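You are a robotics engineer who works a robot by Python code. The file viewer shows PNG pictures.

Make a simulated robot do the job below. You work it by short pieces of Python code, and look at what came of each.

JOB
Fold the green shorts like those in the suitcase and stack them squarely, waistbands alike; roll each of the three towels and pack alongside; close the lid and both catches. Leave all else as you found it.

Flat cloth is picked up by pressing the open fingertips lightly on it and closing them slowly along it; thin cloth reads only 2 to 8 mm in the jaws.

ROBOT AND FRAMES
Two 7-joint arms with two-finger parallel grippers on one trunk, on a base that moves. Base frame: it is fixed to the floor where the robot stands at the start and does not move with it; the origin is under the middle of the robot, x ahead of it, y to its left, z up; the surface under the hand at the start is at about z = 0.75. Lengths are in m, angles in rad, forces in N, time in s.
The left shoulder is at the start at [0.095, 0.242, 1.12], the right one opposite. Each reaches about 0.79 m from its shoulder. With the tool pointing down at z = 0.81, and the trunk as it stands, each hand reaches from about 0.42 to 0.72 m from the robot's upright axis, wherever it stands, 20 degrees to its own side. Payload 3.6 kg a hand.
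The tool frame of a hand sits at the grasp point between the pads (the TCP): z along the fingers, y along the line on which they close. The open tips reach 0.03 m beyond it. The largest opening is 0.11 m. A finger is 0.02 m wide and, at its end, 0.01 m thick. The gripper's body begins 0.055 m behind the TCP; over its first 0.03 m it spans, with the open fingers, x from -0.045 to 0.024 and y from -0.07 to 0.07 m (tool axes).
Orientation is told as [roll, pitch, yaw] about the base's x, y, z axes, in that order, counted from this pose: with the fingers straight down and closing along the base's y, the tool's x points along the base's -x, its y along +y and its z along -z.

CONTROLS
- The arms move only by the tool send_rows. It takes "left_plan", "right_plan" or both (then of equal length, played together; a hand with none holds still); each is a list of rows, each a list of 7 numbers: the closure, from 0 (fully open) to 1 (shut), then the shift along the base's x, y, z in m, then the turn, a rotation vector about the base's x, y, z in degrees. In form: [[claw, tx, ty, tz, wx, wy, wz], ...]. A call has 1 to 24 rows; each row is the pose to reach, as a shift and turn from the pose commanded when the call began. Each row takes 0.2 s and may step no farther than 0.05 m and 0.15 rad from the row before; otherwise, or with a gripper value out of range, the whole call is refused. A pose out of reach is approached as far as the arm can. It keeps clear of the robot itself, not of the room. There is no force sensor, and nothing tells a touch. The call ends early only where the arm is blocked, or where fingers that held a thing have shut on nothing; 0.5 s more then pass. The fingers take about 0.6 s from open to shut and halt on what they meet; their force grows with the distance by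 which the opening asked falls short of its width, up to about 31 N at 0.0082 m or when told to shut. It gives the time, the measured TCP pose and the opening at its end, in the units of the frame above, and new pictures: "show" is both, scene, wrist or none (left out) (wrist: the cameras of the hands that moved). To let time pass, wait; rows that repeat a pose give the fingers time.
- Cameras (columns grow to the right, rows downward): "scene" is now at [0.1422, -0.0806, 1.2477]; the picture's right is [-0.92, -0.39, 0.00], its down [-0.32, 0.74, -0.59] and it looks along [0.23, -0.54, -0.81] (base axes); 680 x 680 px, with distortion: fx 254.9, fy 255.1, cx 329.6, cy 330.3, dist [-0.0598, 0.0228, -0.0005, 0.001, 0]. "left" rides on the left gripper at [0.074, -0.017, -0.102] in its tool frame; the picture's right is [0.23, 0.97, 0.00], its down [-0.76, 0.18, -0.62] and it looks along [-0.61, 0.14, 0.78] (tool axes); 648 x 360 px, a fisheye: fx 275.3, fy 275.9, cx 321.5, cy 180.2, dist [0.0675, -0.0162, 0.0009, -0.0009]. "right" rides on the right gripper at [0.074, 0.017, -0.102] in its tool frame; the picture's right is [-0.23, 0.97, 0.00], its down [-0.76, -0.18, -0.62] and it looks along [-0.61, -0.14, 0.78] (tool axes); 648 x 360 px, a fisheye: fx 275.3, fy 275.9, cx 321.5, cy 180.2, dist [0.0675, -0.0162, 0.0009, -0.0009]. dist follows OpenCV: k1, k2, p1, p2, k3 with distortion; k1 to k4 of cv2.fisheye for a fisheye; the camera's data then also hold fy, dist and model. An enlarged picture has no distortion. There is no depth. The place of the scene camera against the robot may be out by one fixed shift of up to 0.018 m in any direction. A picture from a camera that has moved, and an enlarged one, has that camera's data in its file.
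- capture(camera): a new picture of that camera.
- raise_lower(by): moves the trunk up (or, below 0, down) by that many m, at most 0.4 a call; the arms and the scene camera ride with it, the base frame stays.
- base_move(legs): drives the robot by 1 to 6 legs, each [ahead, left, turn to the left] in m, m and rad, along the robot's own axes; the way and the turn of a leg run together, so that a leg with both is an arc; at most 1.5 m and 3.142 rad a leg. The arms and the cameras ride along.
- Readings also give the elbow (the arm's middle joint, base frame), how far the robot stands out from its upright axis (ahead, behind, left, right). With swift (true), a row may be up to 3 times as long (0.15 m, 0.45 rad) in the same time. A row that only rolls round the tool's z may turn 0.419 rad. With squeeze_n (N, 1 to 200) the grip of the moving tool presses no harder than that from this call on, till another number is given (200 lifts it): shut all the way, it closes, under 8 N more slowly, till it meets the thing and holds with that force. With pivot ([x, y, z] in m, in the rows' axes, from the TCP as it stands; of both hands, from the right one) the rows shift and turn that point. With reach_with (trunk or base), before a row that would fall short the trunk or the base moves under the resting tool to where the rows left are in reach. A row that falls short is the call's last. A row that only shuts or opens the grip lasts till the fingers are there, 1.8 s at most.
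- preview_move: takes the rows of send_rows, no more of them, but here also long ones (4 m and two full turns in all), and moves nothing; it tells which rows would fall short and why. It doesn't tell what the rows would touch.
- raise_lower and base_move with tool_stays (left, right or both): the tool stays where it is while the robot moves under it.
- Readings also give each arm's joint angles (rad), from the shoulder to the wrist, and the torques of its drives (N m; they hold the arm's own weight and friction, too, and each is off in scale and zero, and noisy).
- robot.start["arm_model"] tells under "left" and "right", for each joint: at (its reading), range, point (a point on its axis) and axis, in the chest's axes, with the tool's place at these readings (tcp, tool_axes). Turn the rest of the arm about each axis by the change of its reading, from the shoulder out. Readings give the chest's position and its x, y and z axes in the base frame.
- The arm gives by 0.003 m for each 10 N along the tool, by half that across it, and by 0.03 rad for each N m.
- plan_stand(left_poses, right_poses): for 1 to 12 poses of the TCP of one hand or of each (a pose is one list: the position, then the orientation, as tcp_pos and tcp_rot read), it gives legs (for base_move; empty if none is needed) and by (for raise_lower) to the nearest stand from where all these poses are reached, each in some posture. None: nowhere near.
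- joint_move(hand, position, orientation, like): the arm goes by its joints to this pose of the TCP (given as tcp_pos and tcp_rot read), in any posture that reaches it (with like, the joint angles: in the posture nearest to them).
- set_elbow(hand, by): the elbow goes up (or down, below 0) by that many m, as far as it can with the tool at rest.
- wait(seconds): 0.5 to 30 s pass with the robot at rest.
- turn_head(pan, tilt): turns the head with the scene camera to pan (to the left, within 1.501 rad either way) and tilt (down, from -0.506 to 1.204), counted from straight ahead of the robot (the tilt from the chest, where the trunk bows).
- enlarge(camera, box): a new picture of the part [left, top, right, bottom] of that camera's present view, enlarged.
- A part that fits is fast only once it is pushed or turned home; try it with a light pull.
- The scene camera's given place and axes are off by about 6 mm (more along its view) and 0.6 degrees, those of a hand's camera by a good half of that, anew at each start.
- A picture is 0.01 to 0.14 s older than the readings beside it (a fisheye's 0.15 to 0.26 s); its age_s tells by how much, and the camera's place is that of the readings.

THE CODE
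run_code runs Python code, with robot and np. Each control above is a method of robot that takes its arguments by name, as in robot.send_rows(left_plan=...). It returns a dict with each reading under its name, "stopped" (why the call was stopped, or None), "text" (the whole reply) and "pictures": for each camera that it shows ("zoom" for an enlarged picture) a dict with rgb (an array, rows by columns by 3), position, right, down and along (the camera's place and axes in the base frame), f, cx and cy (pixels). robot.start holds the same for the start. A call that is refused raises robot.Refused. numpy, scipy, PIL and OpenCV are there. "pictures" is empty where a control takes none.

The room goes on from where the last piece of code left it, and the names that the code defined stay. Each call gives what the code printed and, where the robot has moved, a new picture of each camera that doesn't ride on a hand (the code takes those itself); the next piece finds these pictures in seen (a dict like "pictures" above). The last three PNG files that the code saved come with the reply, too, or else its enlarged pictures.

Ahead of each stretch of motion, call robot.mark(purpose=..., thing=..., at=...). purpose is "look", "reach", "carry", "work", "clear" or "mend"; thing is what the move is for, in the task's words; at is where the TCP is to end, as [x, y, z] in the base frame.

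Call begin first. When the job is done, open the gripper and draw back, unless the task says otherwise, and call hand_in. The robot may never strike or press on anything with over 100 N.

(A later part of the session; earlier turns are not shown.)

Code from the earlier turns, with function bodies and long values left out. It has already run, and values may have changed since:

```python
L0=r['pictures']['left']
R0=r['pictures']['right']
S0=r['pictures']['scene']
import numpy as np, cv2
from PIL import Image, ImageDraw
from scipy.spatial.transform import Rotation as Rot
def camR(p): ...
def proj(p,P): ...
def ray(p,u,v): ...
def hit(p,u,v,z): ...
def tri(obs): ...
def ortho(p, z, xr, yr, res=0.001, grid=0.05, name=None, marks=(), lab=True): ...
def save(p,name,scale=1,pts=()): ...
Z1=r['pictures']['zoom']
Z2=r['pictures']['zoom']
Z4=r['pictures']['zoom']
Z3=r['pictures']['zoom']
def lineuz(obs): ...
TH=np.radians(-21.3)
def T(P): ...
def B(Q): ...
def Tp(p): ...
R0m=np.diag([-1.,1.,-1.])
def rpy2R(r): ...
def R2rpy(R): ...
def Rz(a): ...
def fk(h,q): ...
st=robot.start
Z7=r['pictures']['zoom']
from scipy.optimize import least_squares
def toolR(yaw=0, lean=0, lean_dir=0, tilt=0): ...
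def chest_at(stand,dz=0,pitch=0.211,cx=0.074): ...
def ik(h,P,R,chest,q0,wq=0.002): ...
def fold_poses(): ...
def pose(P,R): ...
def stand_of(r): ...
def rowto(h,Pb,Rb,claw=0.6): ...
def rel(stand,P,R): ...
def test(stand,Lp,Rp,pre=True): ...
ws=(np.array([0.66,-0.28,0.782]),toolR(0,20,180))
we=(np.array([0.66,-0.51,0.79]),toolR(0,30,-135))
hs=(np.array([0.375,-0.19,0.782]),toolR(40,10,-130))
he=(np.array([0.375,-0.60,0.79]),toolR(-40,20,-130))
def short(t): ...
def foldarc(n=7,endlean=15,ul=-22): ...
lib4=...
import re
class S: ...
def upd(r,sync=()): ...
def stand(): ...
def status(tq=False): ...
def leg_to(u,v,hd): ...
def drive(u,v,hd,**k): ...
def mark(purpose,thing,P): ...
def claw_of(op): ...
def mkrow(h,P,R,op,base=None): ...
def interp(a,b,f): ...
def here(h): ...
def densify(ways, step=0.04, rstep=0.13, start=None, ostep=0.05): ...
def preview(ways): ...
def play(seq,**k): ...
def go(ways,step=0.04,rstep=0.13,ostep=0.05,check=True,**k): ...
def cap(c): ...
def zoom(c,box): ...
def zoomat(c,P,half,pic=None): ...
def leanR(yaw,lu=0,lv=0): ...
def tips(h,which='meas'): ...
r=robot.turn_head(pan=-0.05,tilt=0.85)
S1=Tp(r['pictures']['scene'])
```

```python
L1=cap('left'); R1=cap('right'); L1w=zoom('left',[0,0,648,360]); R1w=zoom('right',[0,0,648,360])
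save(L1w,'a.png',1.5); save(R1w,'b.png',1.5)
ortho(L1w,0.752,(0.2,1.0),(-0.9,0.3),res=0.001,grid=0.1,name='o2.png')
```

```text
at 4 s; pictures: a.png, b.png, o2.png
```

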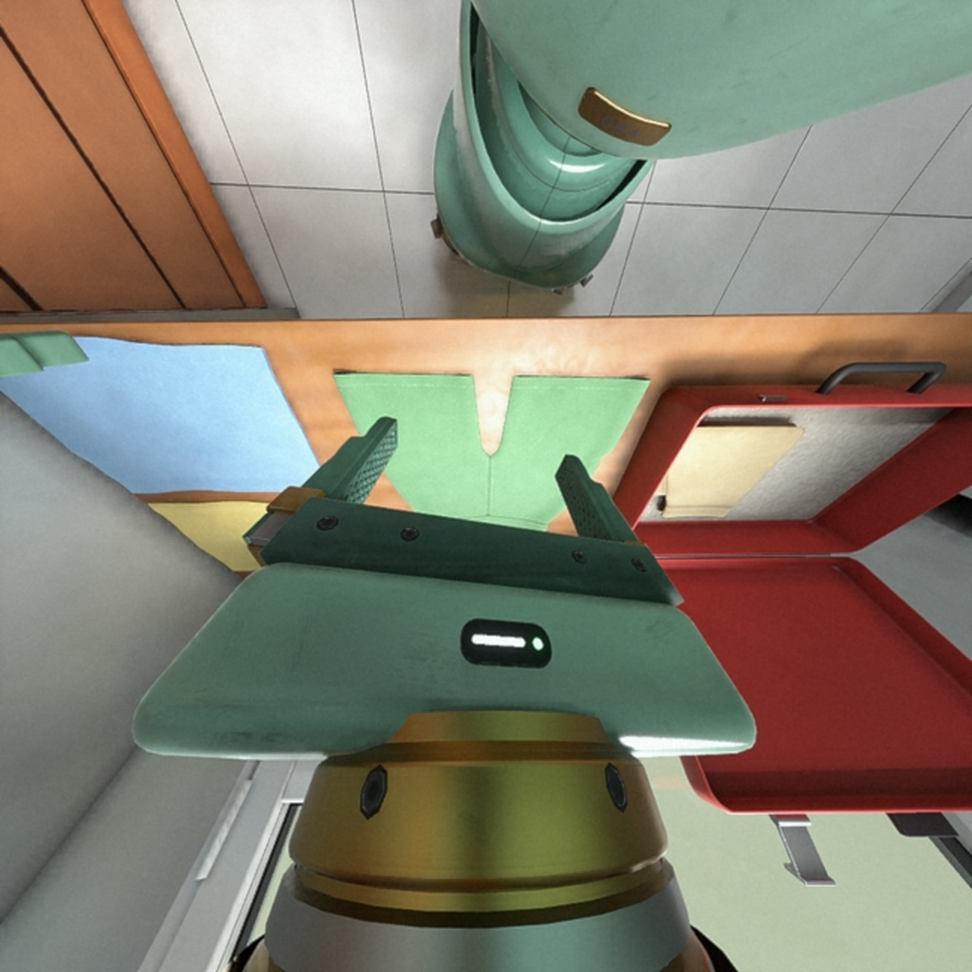

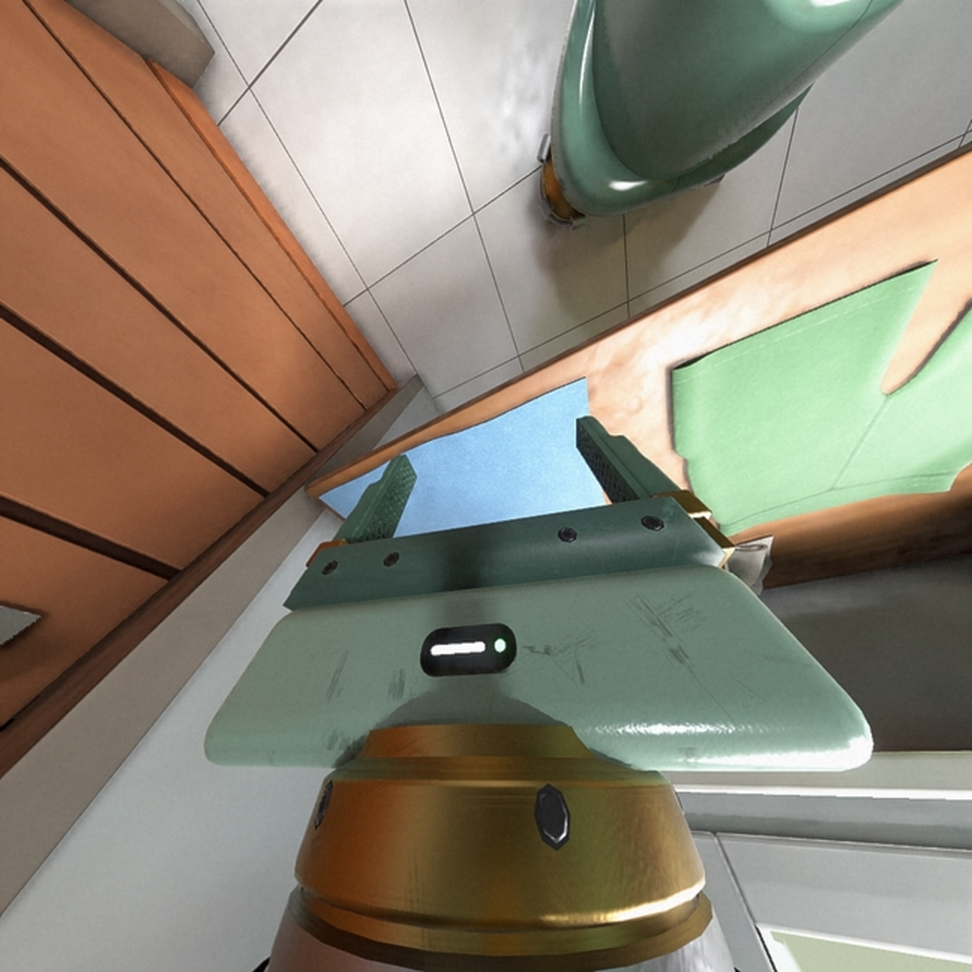

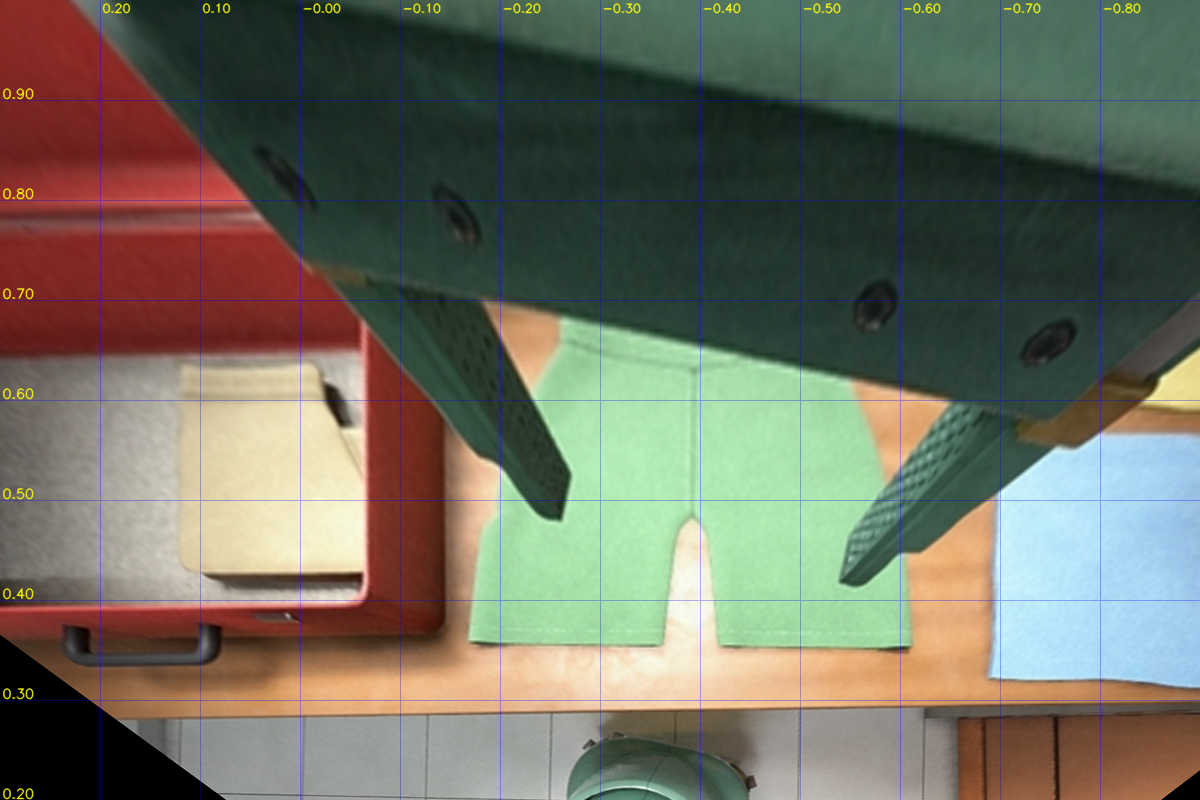

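```python
lib5=r'''
def omont(items,name,half=0.03,res=0.0002,cols=4):
    # items: (pic,P,label): small top-down views round P, ticks each 1 cm
    tiles=[]
    for p,P,lab in items:
        im=ortho(p,P[2],(P[0]-half,P[0]+half),(P[1]-half,P[1]+half),res=res,grid=0)
        n=int(round(2*half/res)); im=np.ascontiguousarray(im[:n,:n]); ov=im.copy()
        for k in np.arange(-10,11):
            c=int(round(n/2+k*0.01/res)); col=(255,0,255) if k==0 else (0,0,255)
            cv2.line(ov,(c,0),(c,n),col,1); cv2.line(ov,(0,c),(n,c),col,1)
        im=cv2.addWeighted(ov,0.35,im,0.65,0)
        cv2.putText(im,lab+' %.3f %.3f'%(P[0],P[1]),(3,14),0,0.45,(255,255,0),1,cv2.LINE_AA); tiles.append(im)
    while len(tiles)%cols: tiles.append(np.zeros_like(tiles[0]))
    Image.fromarray(np.vstack([np.hstack(tiles[i:i+cols]) for i in range(0,len(tiles),cols)])).save(name)
def mont(pics,name,cols=2,size=680):
    t=[cv2.resize(p['rgb'] if isinstance(p,dict) else p,(size,size),interpolation=cv2.INTER_CUBIC) for p in pics]
    while len(t)%cols: t.append(np.zeros_like(t[0]))
    Image.fromarray(np.vstack([np.hstack(t[i:i+cols]) for i in range(0,len(t),cols)])).save(name)
def drawpts(p,pts,col=(255,0,255)):
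    im=p['rgb'].copy()
    for q in proj(p,np.array(pts)):
        if abs(q[0])<5000: cv2.drawMarker(im,(int(round(q[0])),int(round(q[1]))),col,cv2.MARKER_CROSS,10,1)
    return im
'''
open('lib5.py','w').write(lib5); exec(lib5)
Z3t=Tp(Z3); Z7t=Tp(Z7)
pts={'hemL':(0.357,-0.17,0.752),'inL':(0.354,-0.363,0.752),'crotch':(0.482,-0.393,0.752),'waistL':(0.697,-0.265,0.752)}
ZS={k:zoomat('scene',P,57,S1) for k,P in pts.items()}
items=[]
for k,P in pts.items():
    items+=[(ZS[k],P,k+' S1'),(L1w,P,'L1'),(Z3t,P,'R0'),(Z7t,P,'L0'),(R1w,P,'R1')]
omont(items,'a.png',cols=5)
for p in(S1,L1w,Z3t,Z7t,R1w): print(p['position'])
zl=zoomat('scene',S.meas['left'][0],75,S1); zr=zoomat('scene',S.meas['right'][0],75,S1)
def tipbox(h):
    P,R=S.meas[h]; o=S.r[h+'_opening']
    return [P+R@np.array([x,s*(o/2+y),0.03]) for s in(1,-1) for x in(-0.01,0.01) for y in(0,0.01)]
mont([drawpts(zl,tipbox('left')),drawpts(zr,tipbox('right'))],'b.png')
zl2=zoom('left',[160,60,500,260]); zr2=zoom('right',[160,60,500,260])
mont([drawpts(zl2,tipbox('left')),drawpts(zr2,tipbox('right'))],'c.png')
```

```text
[ 0.2225 -0.3223  1.2559]
[ 0.278  -0.4016  1.0931]
[ 0.4286 -0.2919  1.015 ]
[0.2805 0.0351 1.0931]
[ 0.2154 -0.7556  1.0149]
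at 4 s; pictures: a.png, b.png, c.png
```

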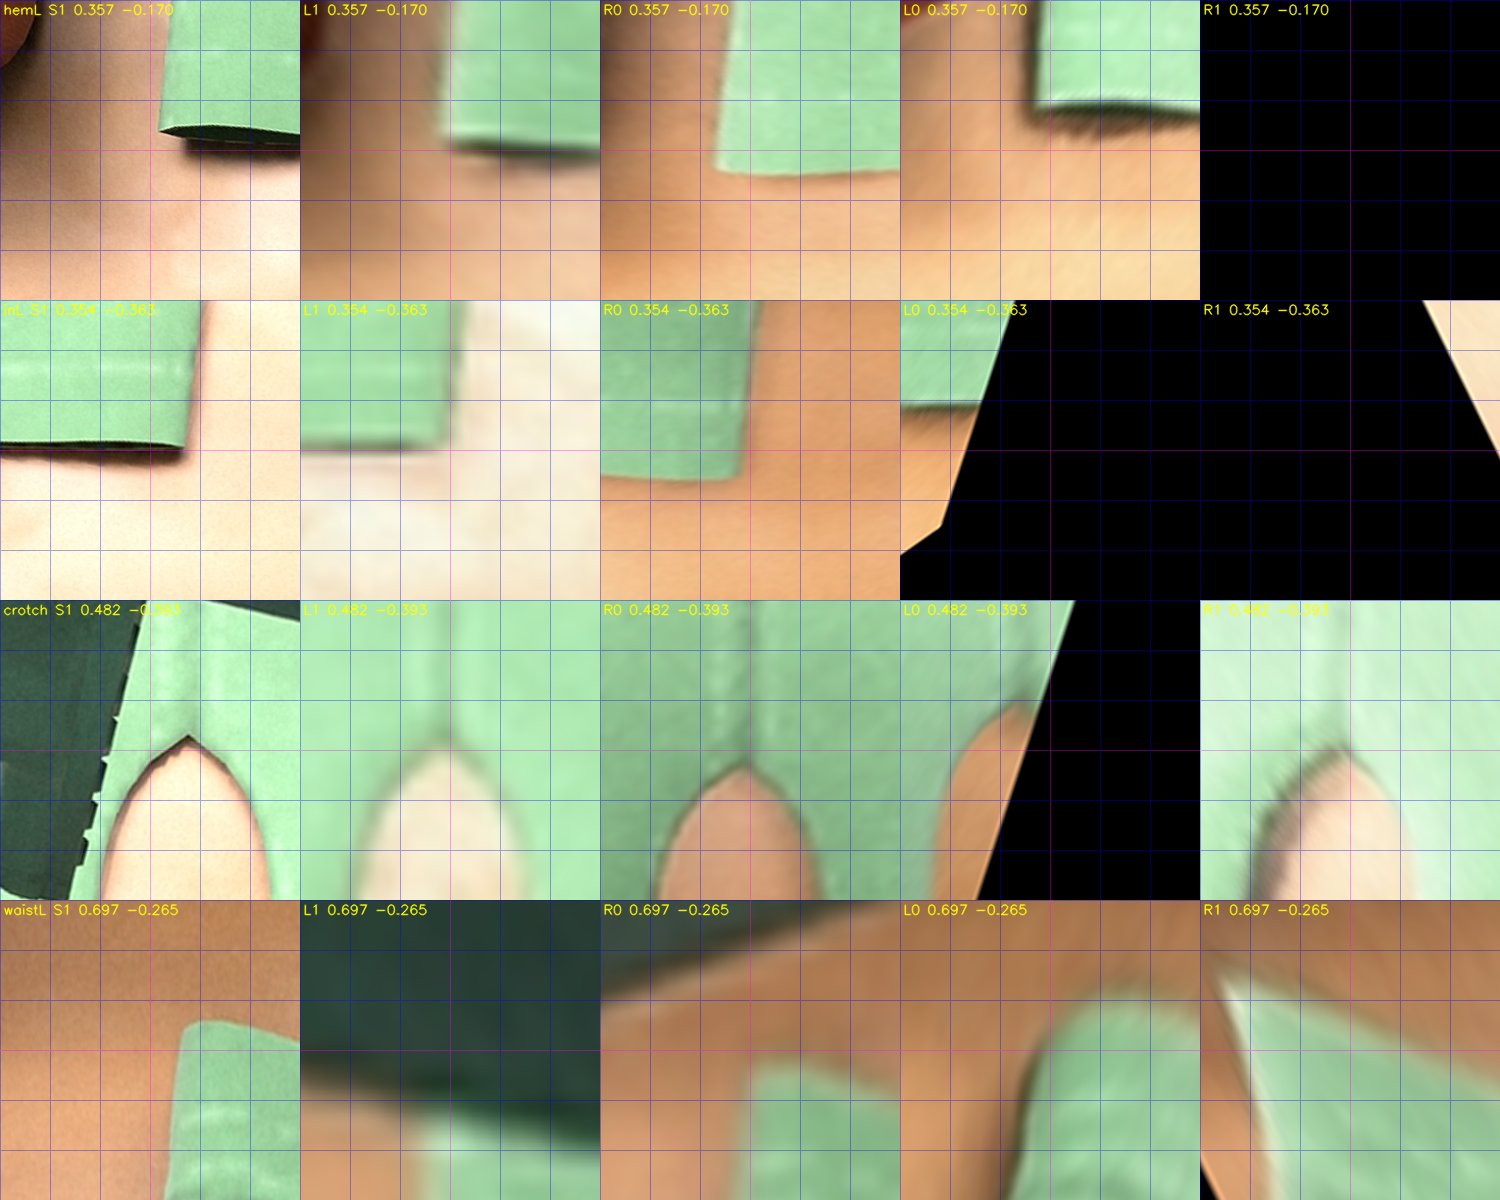

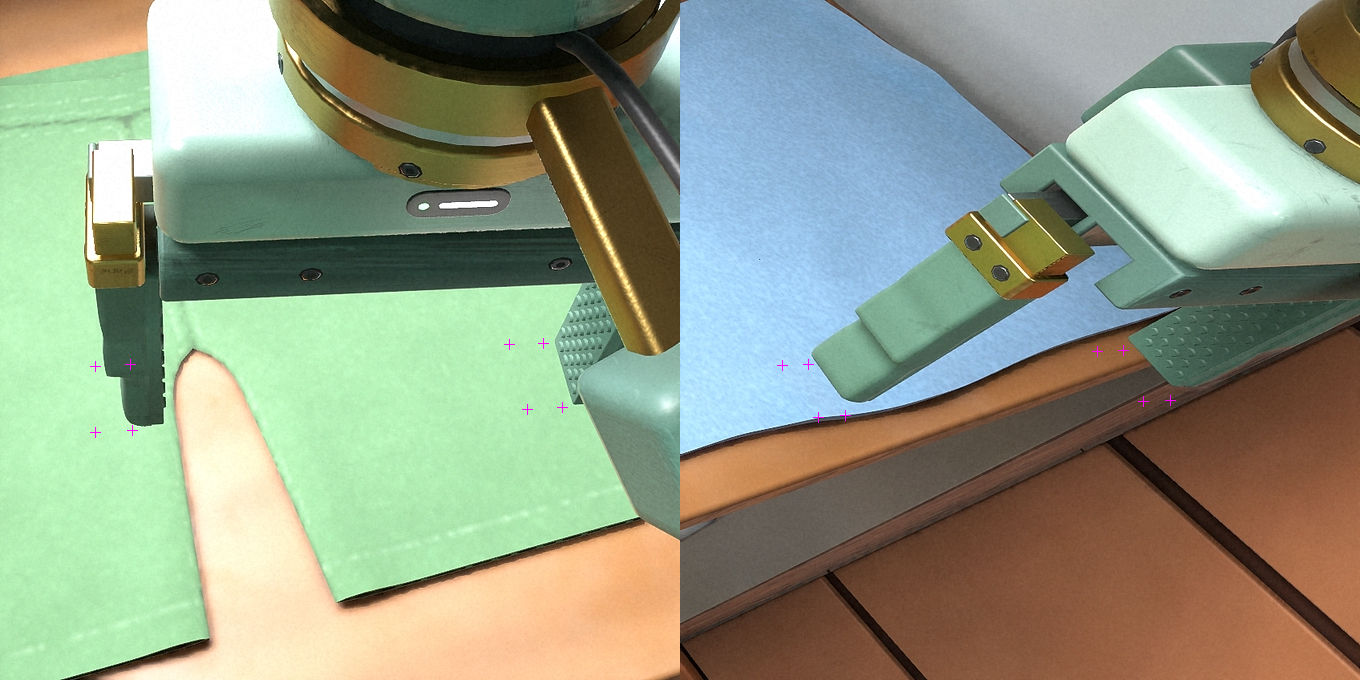

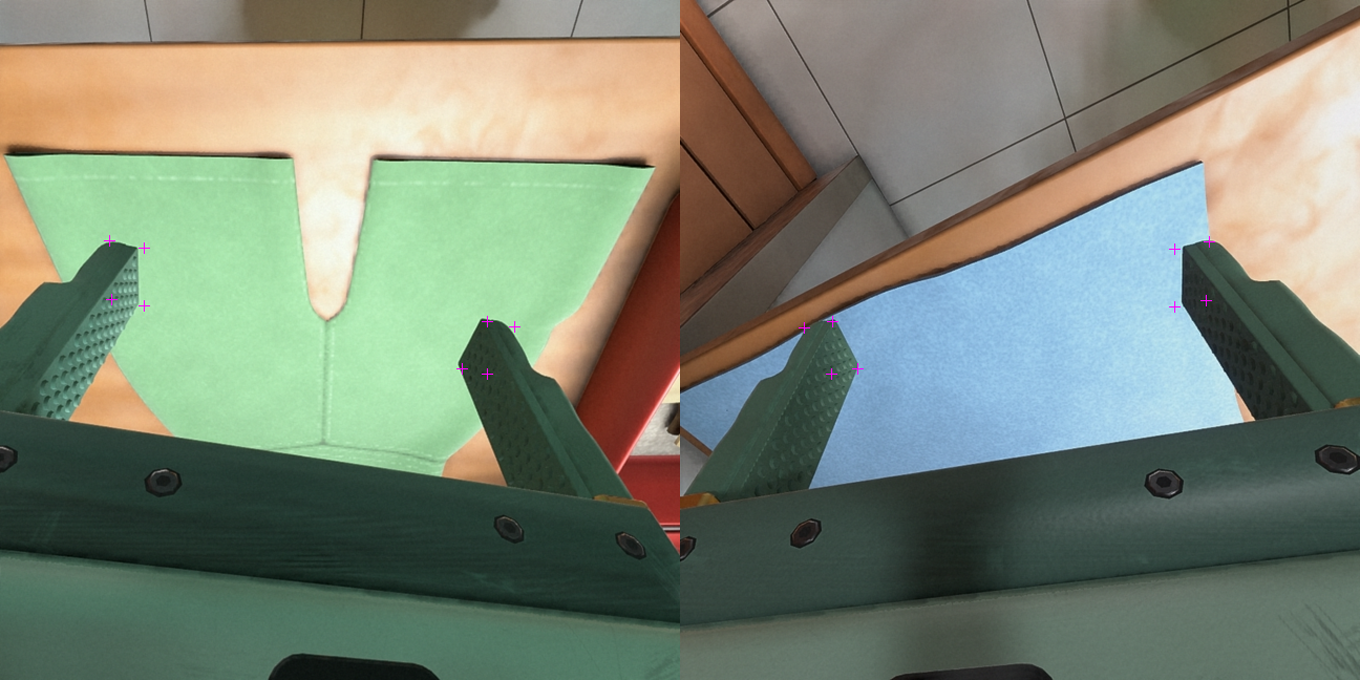

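```python
S0t=Tp(S0); Z4t=Tp(Z4); Z1t=Tp(Z1); Z2t=Tp(Z2); R0t=Tp(R0)
h0=21.415; h1=stand()[2]
def px(p,u,v,z=0.752): return tuple(proj(p,np.array([u,v,z])))
# observations: (name, cam, heading, pic, (px,py))
obs=[('hemL','s',h1,ZS['hemL'],px(ZS['hemL'],0.3608,-0.172)),('hemL','l',0,L1w,px(L1w,0.3578,-0.1685)),('hemL','r',0,Z3t,px(Z3t,0.3533,-0.1633)),('hemL','l',0,Z7t,px(Z7t,0.3658,-0.167)),
('inL','s',h1,ZS['inL'],px(ZS['inL'],0.355,-0.3697)),('inL','l',0,L1w,px(L1w,0.355,-0.362)),('inL','r',0,Z3t,px(Z3t,0.3485,-0.3605)),('inL','s',h0,Z4t,(635/1.5,988/1.5)),
('crotch','s',h1,ZS['crotch'],px(ZS['crotch'],0.485,-0.4005)),('crotch','l',0,L1w,px(L1w,0.4855,-0.3915)),('crotch','r',0,Z3t,px(Z3t,0.4795,-0.392)),('crotch','l',0,Z7t,px(Z7t,0.4925,-0.387)),('crotch','r',0,R1w,px(R1w,0.4835,-0.392)),('crotch','s',h0,Z4t,(509/1.5,845/1.5)),
('blueFL','s',h0,Z4t,(686/1.5,596/1.5)),('blueFL','r',0,Z3t,(80,262)),
('yelNL','s',h0,Z4t,(655/1.5,578/1.5)),('yelNL','r',0,Z3t,(98,279)),
('hem1','s',h0,Z1t,(417,125)),('hem1','l',0,Z2t,(183,361)),('hem2','s',h0,Z1t,(462,126)),('hem2','l',0,Z2t,(157,323))]
def tipP(h,x,s,P=None,R=None):
    if P is None: P,R=S.meas[h]
    return P+R@np.array([x,s*0.056,0.03])
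Pr0,Rr0=T(st['right_tcp_pos']),Rz(-TH)@rpy2R(st['right_tcp_rot'])
known=[(tipP('left',0.009,1),'s',h1,zl,(163,423)),(tipP('left',-0.009,-1),'s',h1,zl,(556,343)),(tipP('left',0.009,-1),'s',h1,zl,(578,403)),
(tipP('right',-0.009,-1),'s',h1,zr,(1130-680,343)),(tipP('right',0.009,-1),'s',h1,zr,(1172-680,386)),
(tipP('right',-0.009,-1,Pr0,Rr0),'s',h0,Z4t,(364/1.5,683/1.5)),(tipP('right',0.009,-1,Pr0,Rr0),'s',h0,Z4t,(397/1.5,690/1.5)),
(tipP('left',0.009,-1),'l',0,zl2,(138/680*648,248/680*648)),(tipP('left',-0.009,-1),'l',0,zl2,(139/680*648,301/680*648)),(tipP('left',-0.009,1),'l',0,zl2,(459/680*648,363/680*648)),(tipP('left',0.009,1),'l',0,zl2,(482/680*648,320/680*648)),
(tipP('right',0.009,1),'r',0,zr2,(503/680*648,247/680*648)),(tipP('right',-0.009,1),'r',0,zr2,(502/680*648,302/680*648)),(tipP('right',-0.009,-1),'r',0,zr2,(178/680*648,366/680*648)),(tipP('right',0.009,-1),'r',0,zr2,(155/680*648,321/680*648))]
def corr(p,cam,hd,x):
    q=dict(p); M=camR(p); i={'s':0,'l':6,'r':12}[cam]
    M2=Rot.from_rotvec(x[i+3:i+6]).as_matrix()@M
    q['right'],q['down'],q['along']=M2; q['position']=p['position']+M.T@x[i:i+3]
    if cam=='s': q['position']=q['position']+Rz(np.radians(hd))@x[18:21]
    return q
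names=sorted(set(o[0] for o in obs))
X0=np.array([tri([(o[3],)+tuple(o[4]) for o in obs if o[0]==n])[0] for n in names])
def resid(y):
    x=y[:21]; X=dict(zip(names,y[21:].reshape(-1,3))); r=[]
    for n,c,hd,p,uv in obs:
        q=corr(p,c,hd,x); r+=list(np.cross(X[n]-q['position'],ray(q,*uv))/0.002)
    for P,c,hd,p,uv in known:
        q=corr(p,c,hd,x); r+=list(np.cross(P-q['position'],ray(q,*uv))/(0.002 if c=='s' else 0.0007))
    r+=list(x/np.array([0.0035]*3+[0.006]*3+[0.002]*3+[0.004]*3+[0.002]*3+[0.004]*3+[0.01]*3))
    return np.array(r)
sol=least_squares(resid,np.r_[np.zeros(21),X0.ravel()]); CAL=sol.x[:21]
print(CAL.reshape(-1,3)); print(dict(zip(names,sol.x[21:].reshape(-1,3).round(4).tolist())))
print(np.round(np.linalg.norm(sol.fun[:3*(len(obs)+len(known))].reshape(-1,3),axis=1),1))
```

```text
[[-0.0064  0.0004 -0.0004]
 [ 0.0059  0.0001 -0.0017]
 [ 0.0018  0.0019 -0.0022]
 [-0.0051  0.0037 -0.0085]
 [-0.0014  0.0002  0.0005]
 [ 0.0036  0.0001  0.0005]
 [ 0.0024  0.0024 -0.0029]]
{'blueFL': [0.5574, -0.6761, 0.7615], 'crotch': [0.4838, -0.3921, 0.7518], 'hem1': [0.5723, -0.1113, 0.7621], 'hem2': [0.5584, -0.1306, 0.7561], 'hemL': [0.3588, -0.1662, 0.7566], 'inL': [0.3529, -0.3598, 0.7561], 'yelNL': [0.5891, -0.6786, 0.7583]}
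[0.9 0.7 1.3 1.  0.7 0.3 0.8 0.7 0.7 0.9 1.5 1.9 0.7 1.8 0.3 0.3 1.  1.
 0.1 0.1 0.3 0.3 0.4 1.1 1.7 0.6 0.9 1.  0.4 0.8 0.4 0.4 0.3 0.4 0.6 1.1
 0.4]
at 4 s; pictures: none, as the robot has not moved
```

```python
def fix(p,c): return corr(p,c[0],stand()[2],CAL)
def cap(c): return fix(Tp(robot.capture(camera=c)['pictures'][c]),c)
def zoom(c,box): return fix(Tp(robot.enlarge(camera=c,box=[int(round(x)) for x in box])['pictures']['zoom']),c)
S1=cap('scene')
za=zoom('scene',[205,300,405,500]); zb=zoom('scene',[40,320,240,520])
ortho(za,0.756,(0.32,0.74),(-0.48,-0.08),res=0.0005,grid=0.02,name='a.png')
save(zb,'b.png',1.5)
zl3=zoom('left',[480,90,640,270]); save(zl3,'c.png',1.5)
```

```text
at 4 s; pictures: a.png, b.png, c.png
```

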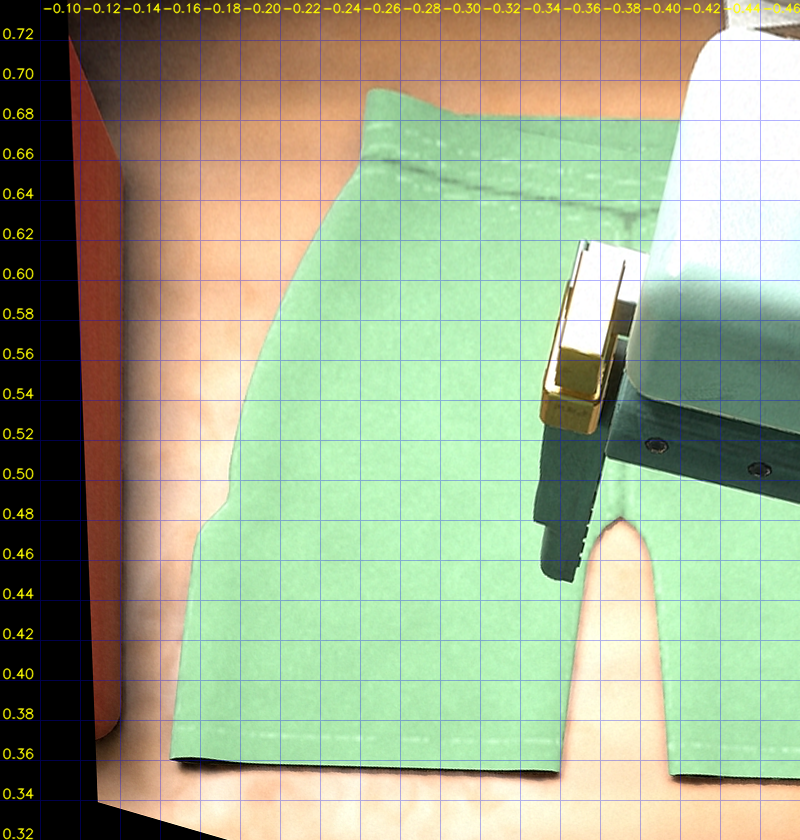

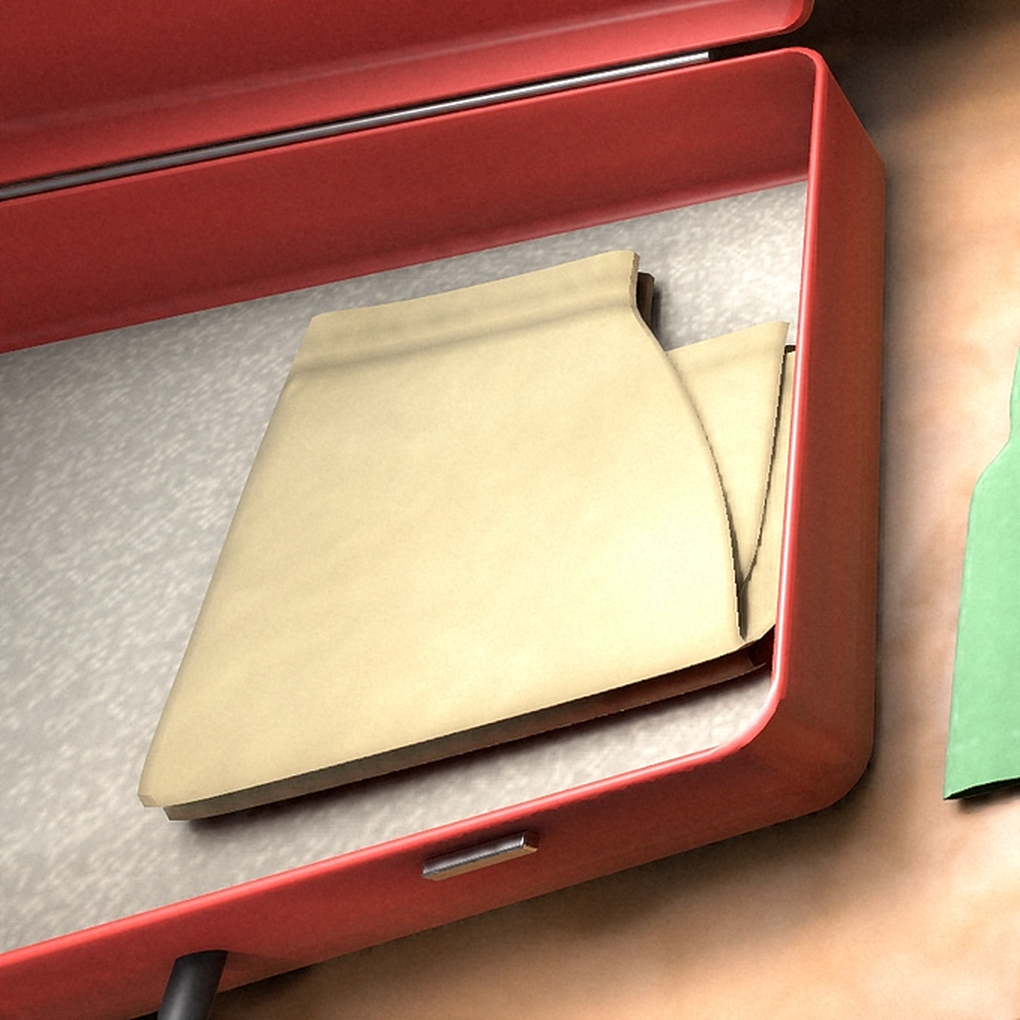

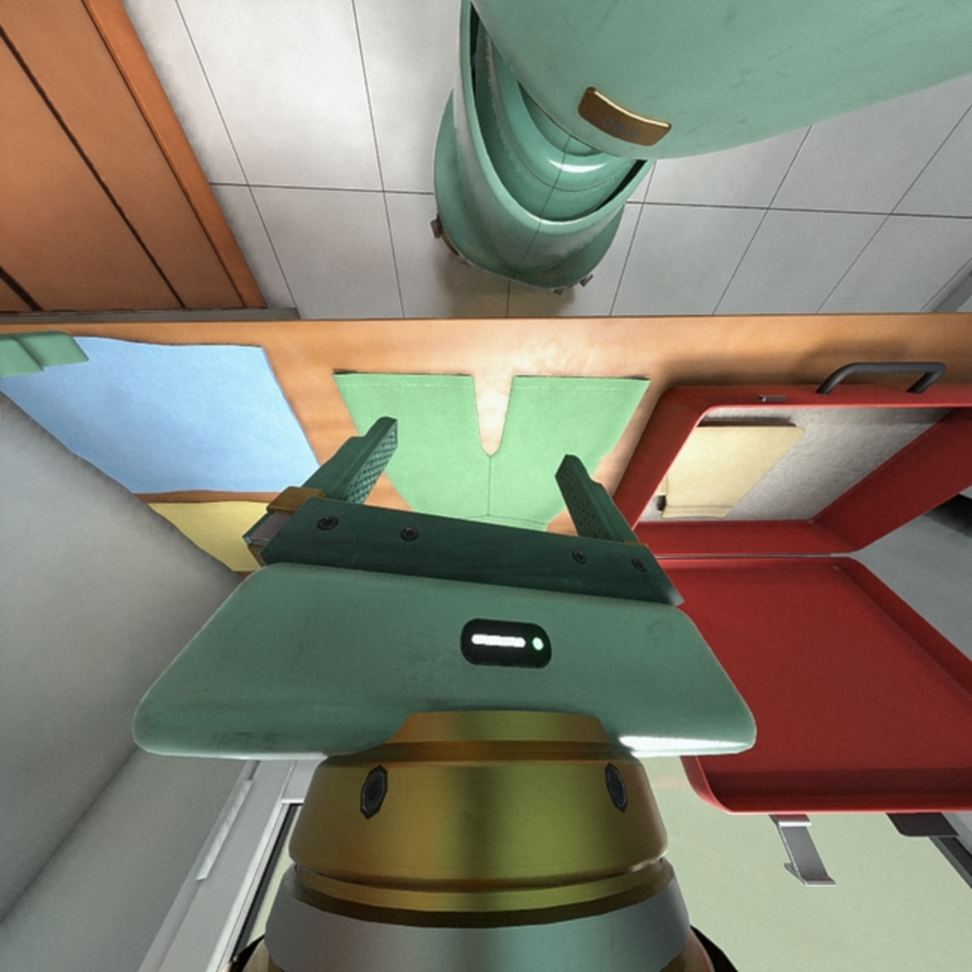

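```python
Z1c=corr(Z1t,'s',h0,CAL); S0c=corr(S0t,'s',h0,CAL); Z2c=corr(Z2t,'l',0,CAL); L0c=corr(Tp(L0),'l',0,CAL); Z7c=corr(Z7t,'l',0,CAL); L1c=corr(L1w,'l',0,CAL); Z3c=corr(Z3t,'r',0,CAL); Z4c=corr(Z4t,'s',h0,CAL); R1c=corr(R1w,'r',0,CAL)
s=1/1.5
for n,o in dict(foldLtop=[(zb,140*s,797*s),(Z1c,197,556),(Z2c,580,352)],foldLbot=[(zb,170*s,820*s),(Z1c,215,575)],waistR=[(zb,637*s,252*s),(Z1c,257,137)],hem1=[(zb,787*s,322*s),(Z1c,417,125),(Z2c,183,361)],
  waistL=[(zb,314*s,316*s),(Z2c,458,551)],foldR=[(zb,744*s,645*s),(Z1c,560,277)],keepR=[(zb,532*s,834*s),(Z1c,555,377)],keepL=[(zb,424*s,868*s),(Z1c,501,417)],
  rimFR=[(zb,765*s,728*s),(Z1c,660,250)],rimBR=[(zb,815*s,55*s),(S0c,218,284)],hingeR=[(zb,708*s,56*s),(S0c,196,290.5)],
  lidTopR=[(S0c,256/2,247/2),(L1c,712*s,805*s),(S1,158,218)][:2], lidBotR=[(zb,805*s,22*s),(S0c,419/2,560/2)],
  catchTip=[(S0c,30/2,147/2),(L1c,820*s,884*s)],floorBL=[(L1c,815*s,520*s),(Z3c,648,400)][:1]*2).items():
    try: print(n,tri(o))
    except Exception as e: print(n,hit(*o[0],0.755))
print('rim back-left',hit(L1c,858*s,550*s,0.835),'floor back-left',hit(L1c,815*s,520*s,0.755))
print('sill low',)
def lineuz(obs):
    A=[];bb=[]
    for p,u,v in obs:
        d=ray(p,u,v); o=p['position']; n=np.array([d[2],-d[0]]); n/=np.linalg.norm(n); A.append(n); bb.append(n@o[[0,2]])
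    return np.linalg.lstsq(np.array(A),np.array(bb),rcond=None)[0]
print('sill lower front',lineuz([(Z4c,0,330*s),(Z3c,50,492),(R1c,900*s,752*s),(S1,262*s,357*s)]))
print('sill upper front',lineuz([(Z4c,0,275*s),(Z3c,50,525),(R1c,900*s,790*s),(S1,255*s,341*s)]))
```

```text
foldLtop (array([0.4262, 0.0858, 0.7812]), array([0.0032, 0.0022, 0.0054]))
foldLbot (array([0.4255, 0.0878, 0.7645]), array([0.0005, 0.0005]))
waistR (array([ 0.6165, -0.0415,  0.7771]), array([0.0004, 0.0004]))
hem1 (array([ 0.5629, -0.1077,  0.7732]), array([0.0005, 0.0015, 0.0011]))
waistL (array([0.6237, 0.0928, 0.7713]), array([0.0019, 0.0019]))
foldR (array([ 0.4234, -0.1046,  0.7825]), array([0.0001, 0.0001]))
keepR (array([ 0.3667, -0.0656,  0.8213]), array([0.0014, 0.0014]))
keepL (array([ 0.3658, -0.0387,  0.8253]), array([0.0004, 0.0004]))
rimFR (array([ 0.3748, -0.1352,  0.8323]), array([0.0003, 0.0003]))
rimBR (array([ 0.6543, -0.1393,  0.8367]), array([0.0026, 0.0026]))
hingeR (array([ 0.6694, -0.0923,  0.8372]), array([0.0008, 0.0008]))
lidTopR (array([ 0.7305, -0.1398,  1.123 ]), array([0.0015, 0.0015]))
lidBotR (array([ 0.6809, -0.1325,  0.8351]), array([0.0011, 0.0011]))
catchTip (array([ 0.7491, -0.0553,  1.1738]), array([0.0033, 0.0033]))
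floorBL (array([ 0.3223, -0.313 ,  1.0555]), array([0., 0.]))
rim back-left [0.6485 0.3202 0.835 ] floor back-left [0.6504 0.3306 0.755 ]
sill low
sill lower front [0.7598 0.9987]
sill upper front [0.7535 1.0237]
at 4 s; pictures: none, as the robot has not moved
```

```python
lib6=r'''
def boxpts(lo,hi,st=0.006):
    ax=[np.linspace(a,b,max(2,int(np.ceil((b-a)/st))+1)) for a,b in zip(lo,hi)]
    G=np.stack(np.meshgrid(*ax,indexing='ij'),-1).reshape(-1,3)
    m=(np.isclose(G,lo)|np.isclose(G,hi)).any(1); return G[m]
def grip_pts(h,op):
    sg=-1 if h=='left' else 1; o=op/2
    d={'body':np.vstack([boxpts((-0.025,-0.056,-0.115),(0.025,0.056,-0.055)),boxpts((-0.046,-0.05,-0.115),(-0.02,0.05,-0.06))]+[boxpts((-0.016,min(s*o,s*(o+0.017)),-0.075),(0.016,max(s*o,s*(o+0.017)),-0.045)) for s in(1,-1)]),
       'cam':boxpts((0.062,sg*0.02-0.018,-0.132),(0.102,sg*0.02+0.018,-0.095)),
       'wrist':np.array([[r*np.cos(a),r*np.sin(a),z] for z,r in((-0.12,0.04),(-0.15,0.045),(-0.19,0.055),(-0.24,0.05)) for a in np.linspace(0,6.28,16)]),
       'finger':np.vstack([boxpts((-0.01,min(s*o,s*(o+0.01)),0.01),(0.01,max(s*o,s*(o+0.01)),0.03),0.005) for s in(1,-1)]+[boxpts((-0.012,min(s*o,s*(o+0.015)),-0.045),(0.012,max(s*o,s*(o+0.015)),0.01),0.005) for s in(1,-1)])}
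    return d
CASE=dict(u0=0.368,u1=0.662,v0=-0.141,v1=0.335,z=0.836,r=0.02,w=0.006)
def sd_rrect(P):
    c=CASE; q=np.abs(P[:,:2]-[(c['u0']+c['u1'])/2,(c['v0']+c['v1'])/2])-[(c['u1']-c['u0'])/2-c['r'],(c['v1']-c['v0'])/2-c['r']]
    return np.linalg.norm(np.maximum(q,0),axis=1)+np.minimum(q.max(1),0)-c['r']
def sd_box(P,lo,hi):
    q=np.maximum(np.array(lo)-P,P-np.array(hi)); return np.linalg.norm(np.maximum(q,0),axis=1)+np.minimum(q.max(1),0)
def sd_env(P,lid=True):
    d={}
    a=np.abs(sd_rrect(P)+CASE['w']/2)-CASE['w']/2; b=P[:,2]-CASE['z']
    d['case']=np.hypot(np.maximum(a,0),np.maximum(b,0))+np.minimum(np.maximum(a,b),0)
    d['table']=sd_box(P,(0.285,-1.13,0.72),(0.96,0.37,0.75))
    d['sill']=sd_box(P,(0.75,-1.1,0.995),(1.2,0.6,1.028))
    d['wall']=P[:,1]+1.125
    if lid:
        a=np.radians(10); Q=P-np.array([0.675,0,0.836]); Q=np.stack([Q[:,0]*np.cos(a)-Q[:,2]*np.sin(a),Q[:,1],Q[:,0]*np.sin(a)+Q[:,2]*np.cos(a)],1)
        d['lid']=sd_box(Q,(0,-0.143,0),(0.03,0.337,0.36))
    return d
def clear(h,seq,lid=True,top=4):
    best={}
    for i,(P,R,op) in enumerate(seq):
        for part,G in grip_pts(h,op).items():
            for k,d in sd_env(G@R.T+P,lid).items():
                m=d.min()
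                if (part,k) not in best or m<best[(part,k)][0]: best[(part,k)]=(m,i)
    return [(k[0]+'-'+k[1],round(float(v[0]),4),v[1]) for k,v in sorted(best.items(),key=lambda kv:kv[1][0])[:top]]
def attip(tip,R,op): return (np.asarray(tip,float)-0.03*R[:,2],R,op)
'''
open('lib6.py','w').write(lib6); exec(lib6)
OP=0.042
RL=leanR(0,-8,0)
tipL=np.array([0.672,-0.2765,0.7535])
psi=35; e=np.array([-np.sin(np.radians(psi)),np.cos(np.radians(psi)),0])
RR=toolR(psi,8,180+psi)
tipR=np.array([0.367,-0.164,0.7535])+0.004*e-e*OP/2
print(tipR)
print(clear('right',[attip(tipR,RR,OP)])); print(clear('left',[attip(tipL,RL,OP)]))
ways={'left':[attip([0.60,-0.28,0.90],leanR(-5,-8,0),0.07),attip(tipL+[0,0,0.04],RL,OP)],'right':[attip([0.37,-0.36,0.85],leanR(15,-4,-3),0.07),attip(tipR+[0,0,0.04],RR,OP)]}
seq=densify(ways,step=0.045); print(len(seq['left']),preview(seq)); print(clear('left',seq['left']),clear('right',seq['right']))
```

```text
[ 0.3768 -0.1779  0.7535]
[('finger-table', 0.0021, 0), ('body-case', 0.0104, 0), ('finger-case', 0.013, 0), ('wrist-case', 0.0721, 0)]
[('finger-table', 0.0021, 0), ('wrist-sill', 0.0576, 0), ('body-table', 0.0755, 0), ('body-lid', 0.0775, 0)]
15 every row is in reach
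[('finger-table', 0.0421, 14), ('wrist-sill', 0.0553, 14), ('body-sill', 0.0727, 13), ('body-lid', 0.0775, 14)] [('finger-case', 0.013, 14), ('body-case', 0.0378, 14), ('finger-table', 0.0421, 14), ('wrist-case', 0.1113, 14)]
at 4 s; pictures: scene
```

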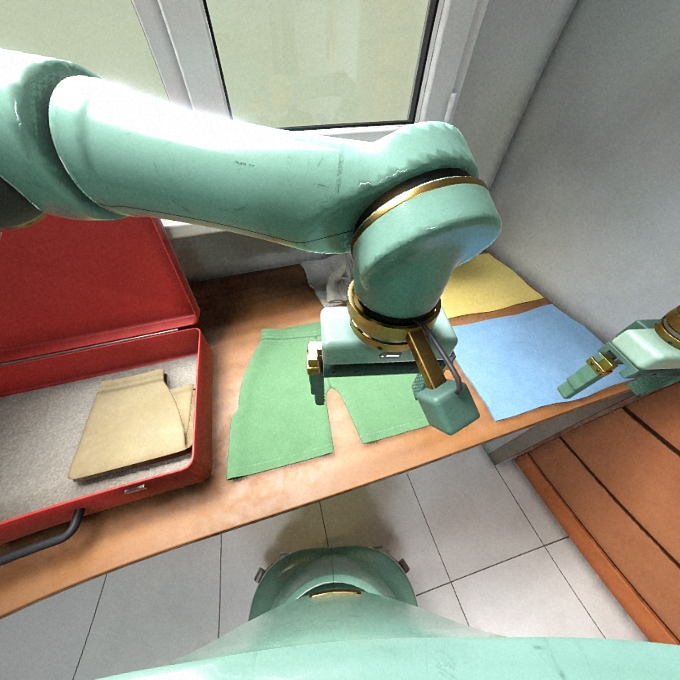

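```python
def flipway(aL,aR,f,dv=0):
    aL,aR=np.radians(aL),np.radians(aR)
    tl=np.array([0.672-0.002*f,-0.393+0.098*np.cos(aL)+dv,0.7535+0.092*np.sin(aL)+0.014*f])
    tr=np.array([0.387-0.005*f,-0.390+0.197*np.cos(aR)+dv,0.7535+0.185*np.sin(aR)+0.014*f])
    return attip(tl,leanR(0,-8-14*min(1,2*f),-25*f),0),attip(tr,leanR(35-70*f,-6.5,-4.6-28*f),0)
for shift in(0.115,0.16):
    up=[flipway(55*k,72*k,0.35*k) for k in np.linspace(0,1,5)]
    dn=[flipway(125+55*k,108+72*k,0.35+0.65*k,shift) for k in np.linspace(0,1,5)]
    W={'left':ways['left']+[w[0] for w in up+dn],'right':ways['right']+[w[1] for w in up+dn]}
    print(shift,preview(W))
```

```text
0.115 every row is in reach
0.16 every row is in reach
at 4 s; pictures: scene
```

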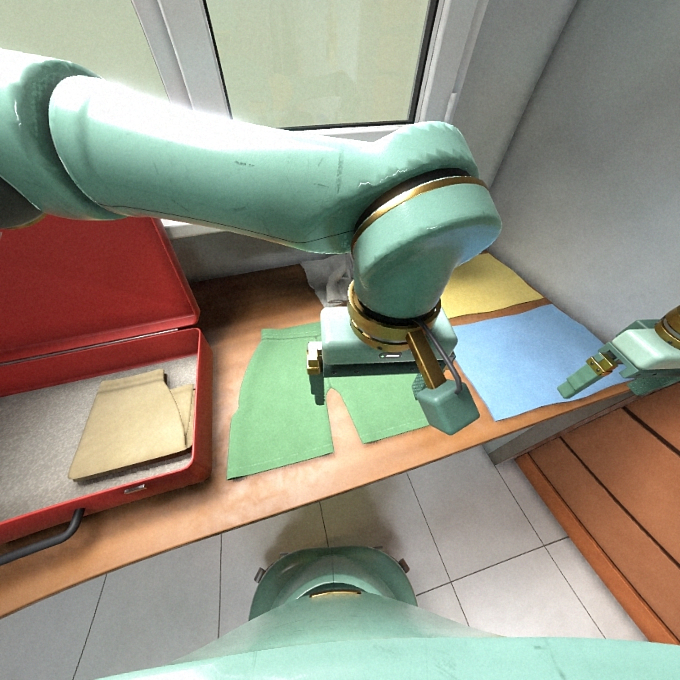

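```python
mark('reach','green shorts',attip(tipR,RR,OP)[0])
r=play(seq); status(True)
def foot(h,z=0.753):
    P,R=S.meas[h]; o=S.r[h+'_opening']
    F=np.array([P+R@np.array([x,s*(o/2+y),0.03]) for s in(1,-1) for x in(-0.01,0.01) for y in(0,0.01)]); F[:,2]=z; return F
def tipbox(h):
    P,R=S.meas[h]; o=S.r[h+'_opening']
    return np.array([P+R@np.array([x,s*(o/2+y),0.03]) for s in(1,-1) for x in(-0.01,0.01) for y in(0,0.01)])
L2=zoom('left',[220,40,420,240]); R2=zoom('right',[220,40,420,240])
mont([drawpts(L2,foot('left')),drawpts(R2,foot('right'))],'a.png')
omont([(L2,(0.68,-0.28,0.755),'L'),(R2,(0.37,-0.18,0.755),'R')],'b.png',half=0.05,cols=2)
```

```text
t 8.2 stopped None stand [  0.025  -0.272 -13.307] chest z 1.1241
  left uvz [ 0.6676 -0.2749  0.8233] err mm [-0.3  1.6  0.1] rot err [ 0.1 -0.   0. ] open 0.0419 q [1.77, 0.351, -1.93, 1.223, -1.979, 1.375, -2.395] elb [ 0.49 -0.05  1.11]
     tq [19.22, -1.07, 6.16, -2.14, -0.2, -0.17, 0.03]
  right uvz [ 0.3735 -0.1791  0.8237] err mm [0.1 1.2 0.5] rot err [ 0.   0.1 -0.1] open 0.0419 q [1.044, -0.283, -1.393, 1.634, 1.595, -2.335, 1.696] elb [ 0.3  -0.47  0.93]
     tq [8.25, -7.15, 4.86, 4.74, -0.18, -0.01, -0.05]
at 8 s; pictures: scene, a.png, b.png
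```

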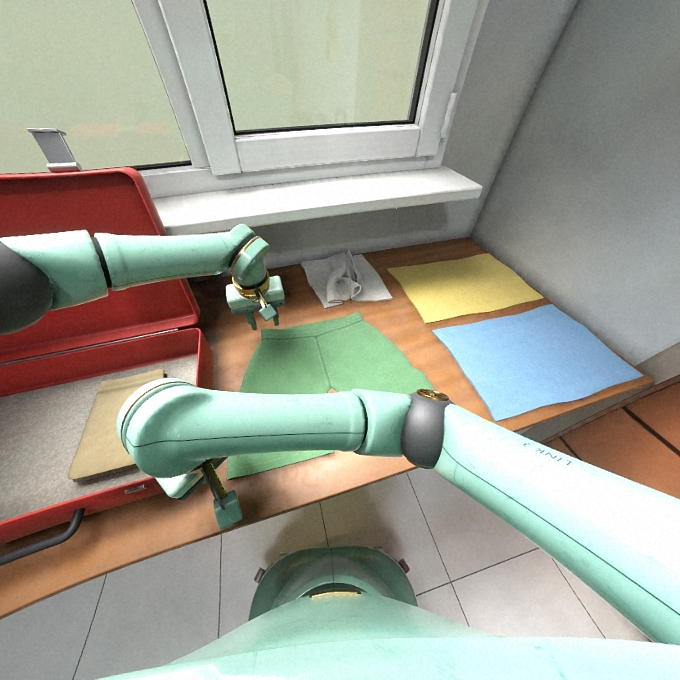

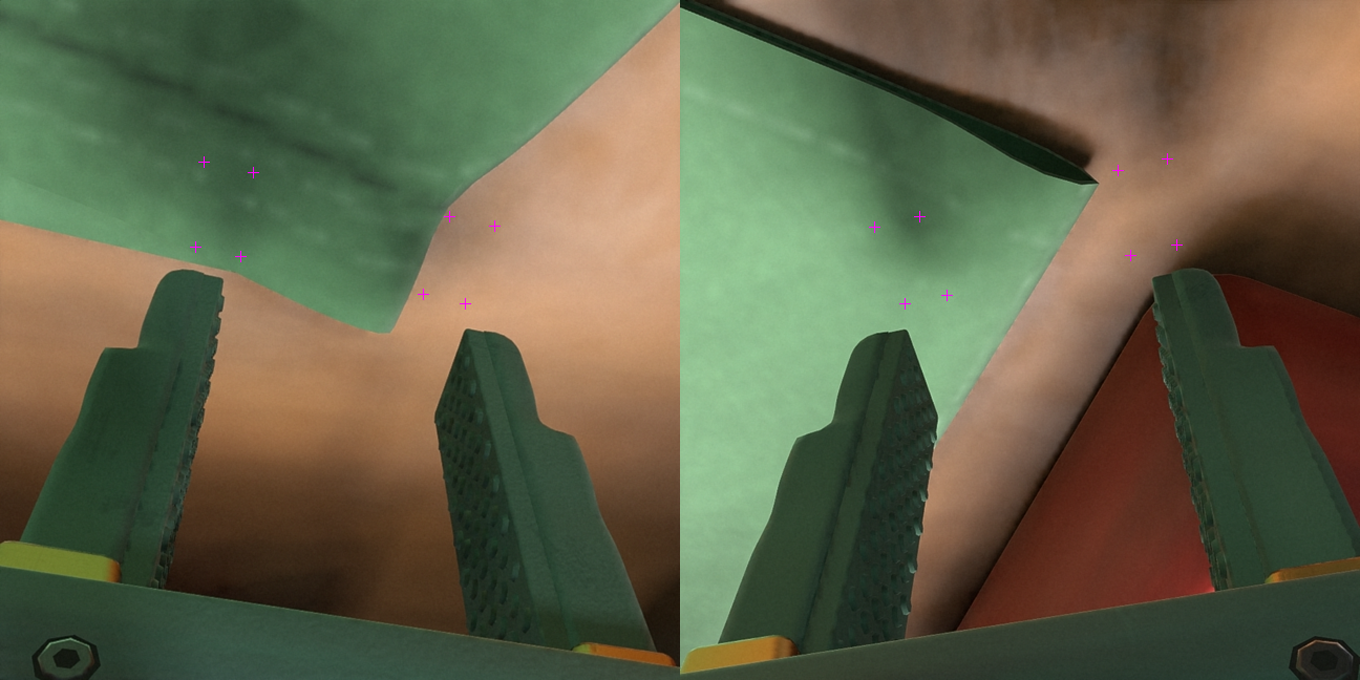

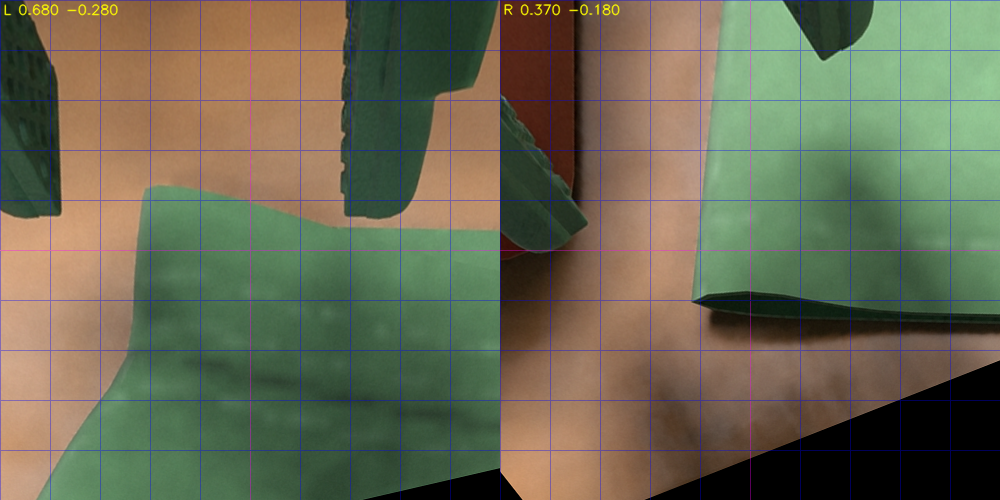

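```python
ZT1=zoom('scene',[280,225,420,330]); ZT2=zoom('scene',[380,230,660,430]); SA=cap('scene')
tipL=np.array([0.669,-0.274,0.7535])
mark('reach','green shorts',attip(tipR,RR,OP)[0])
r=go({'left':[attip(tipL+[0,0,0.01],RL,OP),attip(tipL,RL,OP)],'right':[attip(tipR+[0,0,0.01],RR,OP),attip(tipR,RR,OP)]},step=[0.016,0.005]); status(True)
L3=zoom('left',[240,90,400,250]); R3=zoom('right',[240,90,400,250])
mont([L3,R3],'a.png'); save(ZT1,'b.png',1.5)
ortho(ZT2,0.754,(0.27,0.9),(-1.15,-0.65),res=0.0007,grid=0.05,name='c.png')
```

```text
t 10.0 stopped None stand [  0.025  -0.272 -13.307] chest z 1.124
  left uvz [ 0.6647 -0.273   0.7841] err mm [-0.2  1.   0.9] rot err [ 0.1 -0.  -0.1] open 0.0419 q [1.693, 0.333, -1.939, 1.182, -2.0, 1.307, -2.372] elb [ 0.49 -0.05  1.08]
     tq [18.43, -0.01, 6.56, -1.95, -0.13, -0.22, -0.06]
  right uvz [ 0.3732 -0.1796  0.784 ] err mm [-0.1  0.7  0.8] rot err [0.  0.1 0. ] open 0.0419 q [0.953, -0.262, -1.414, 1.581, 1.424, -2.224, 1.562] elb [ 0.29 -0.47  0.91]
     tq [8.54, -7.8, 4.21, 5.27, -0.1, -0.08, -0.01]
at 10 s; pictures: scene, a.png, b.png, c.png
```

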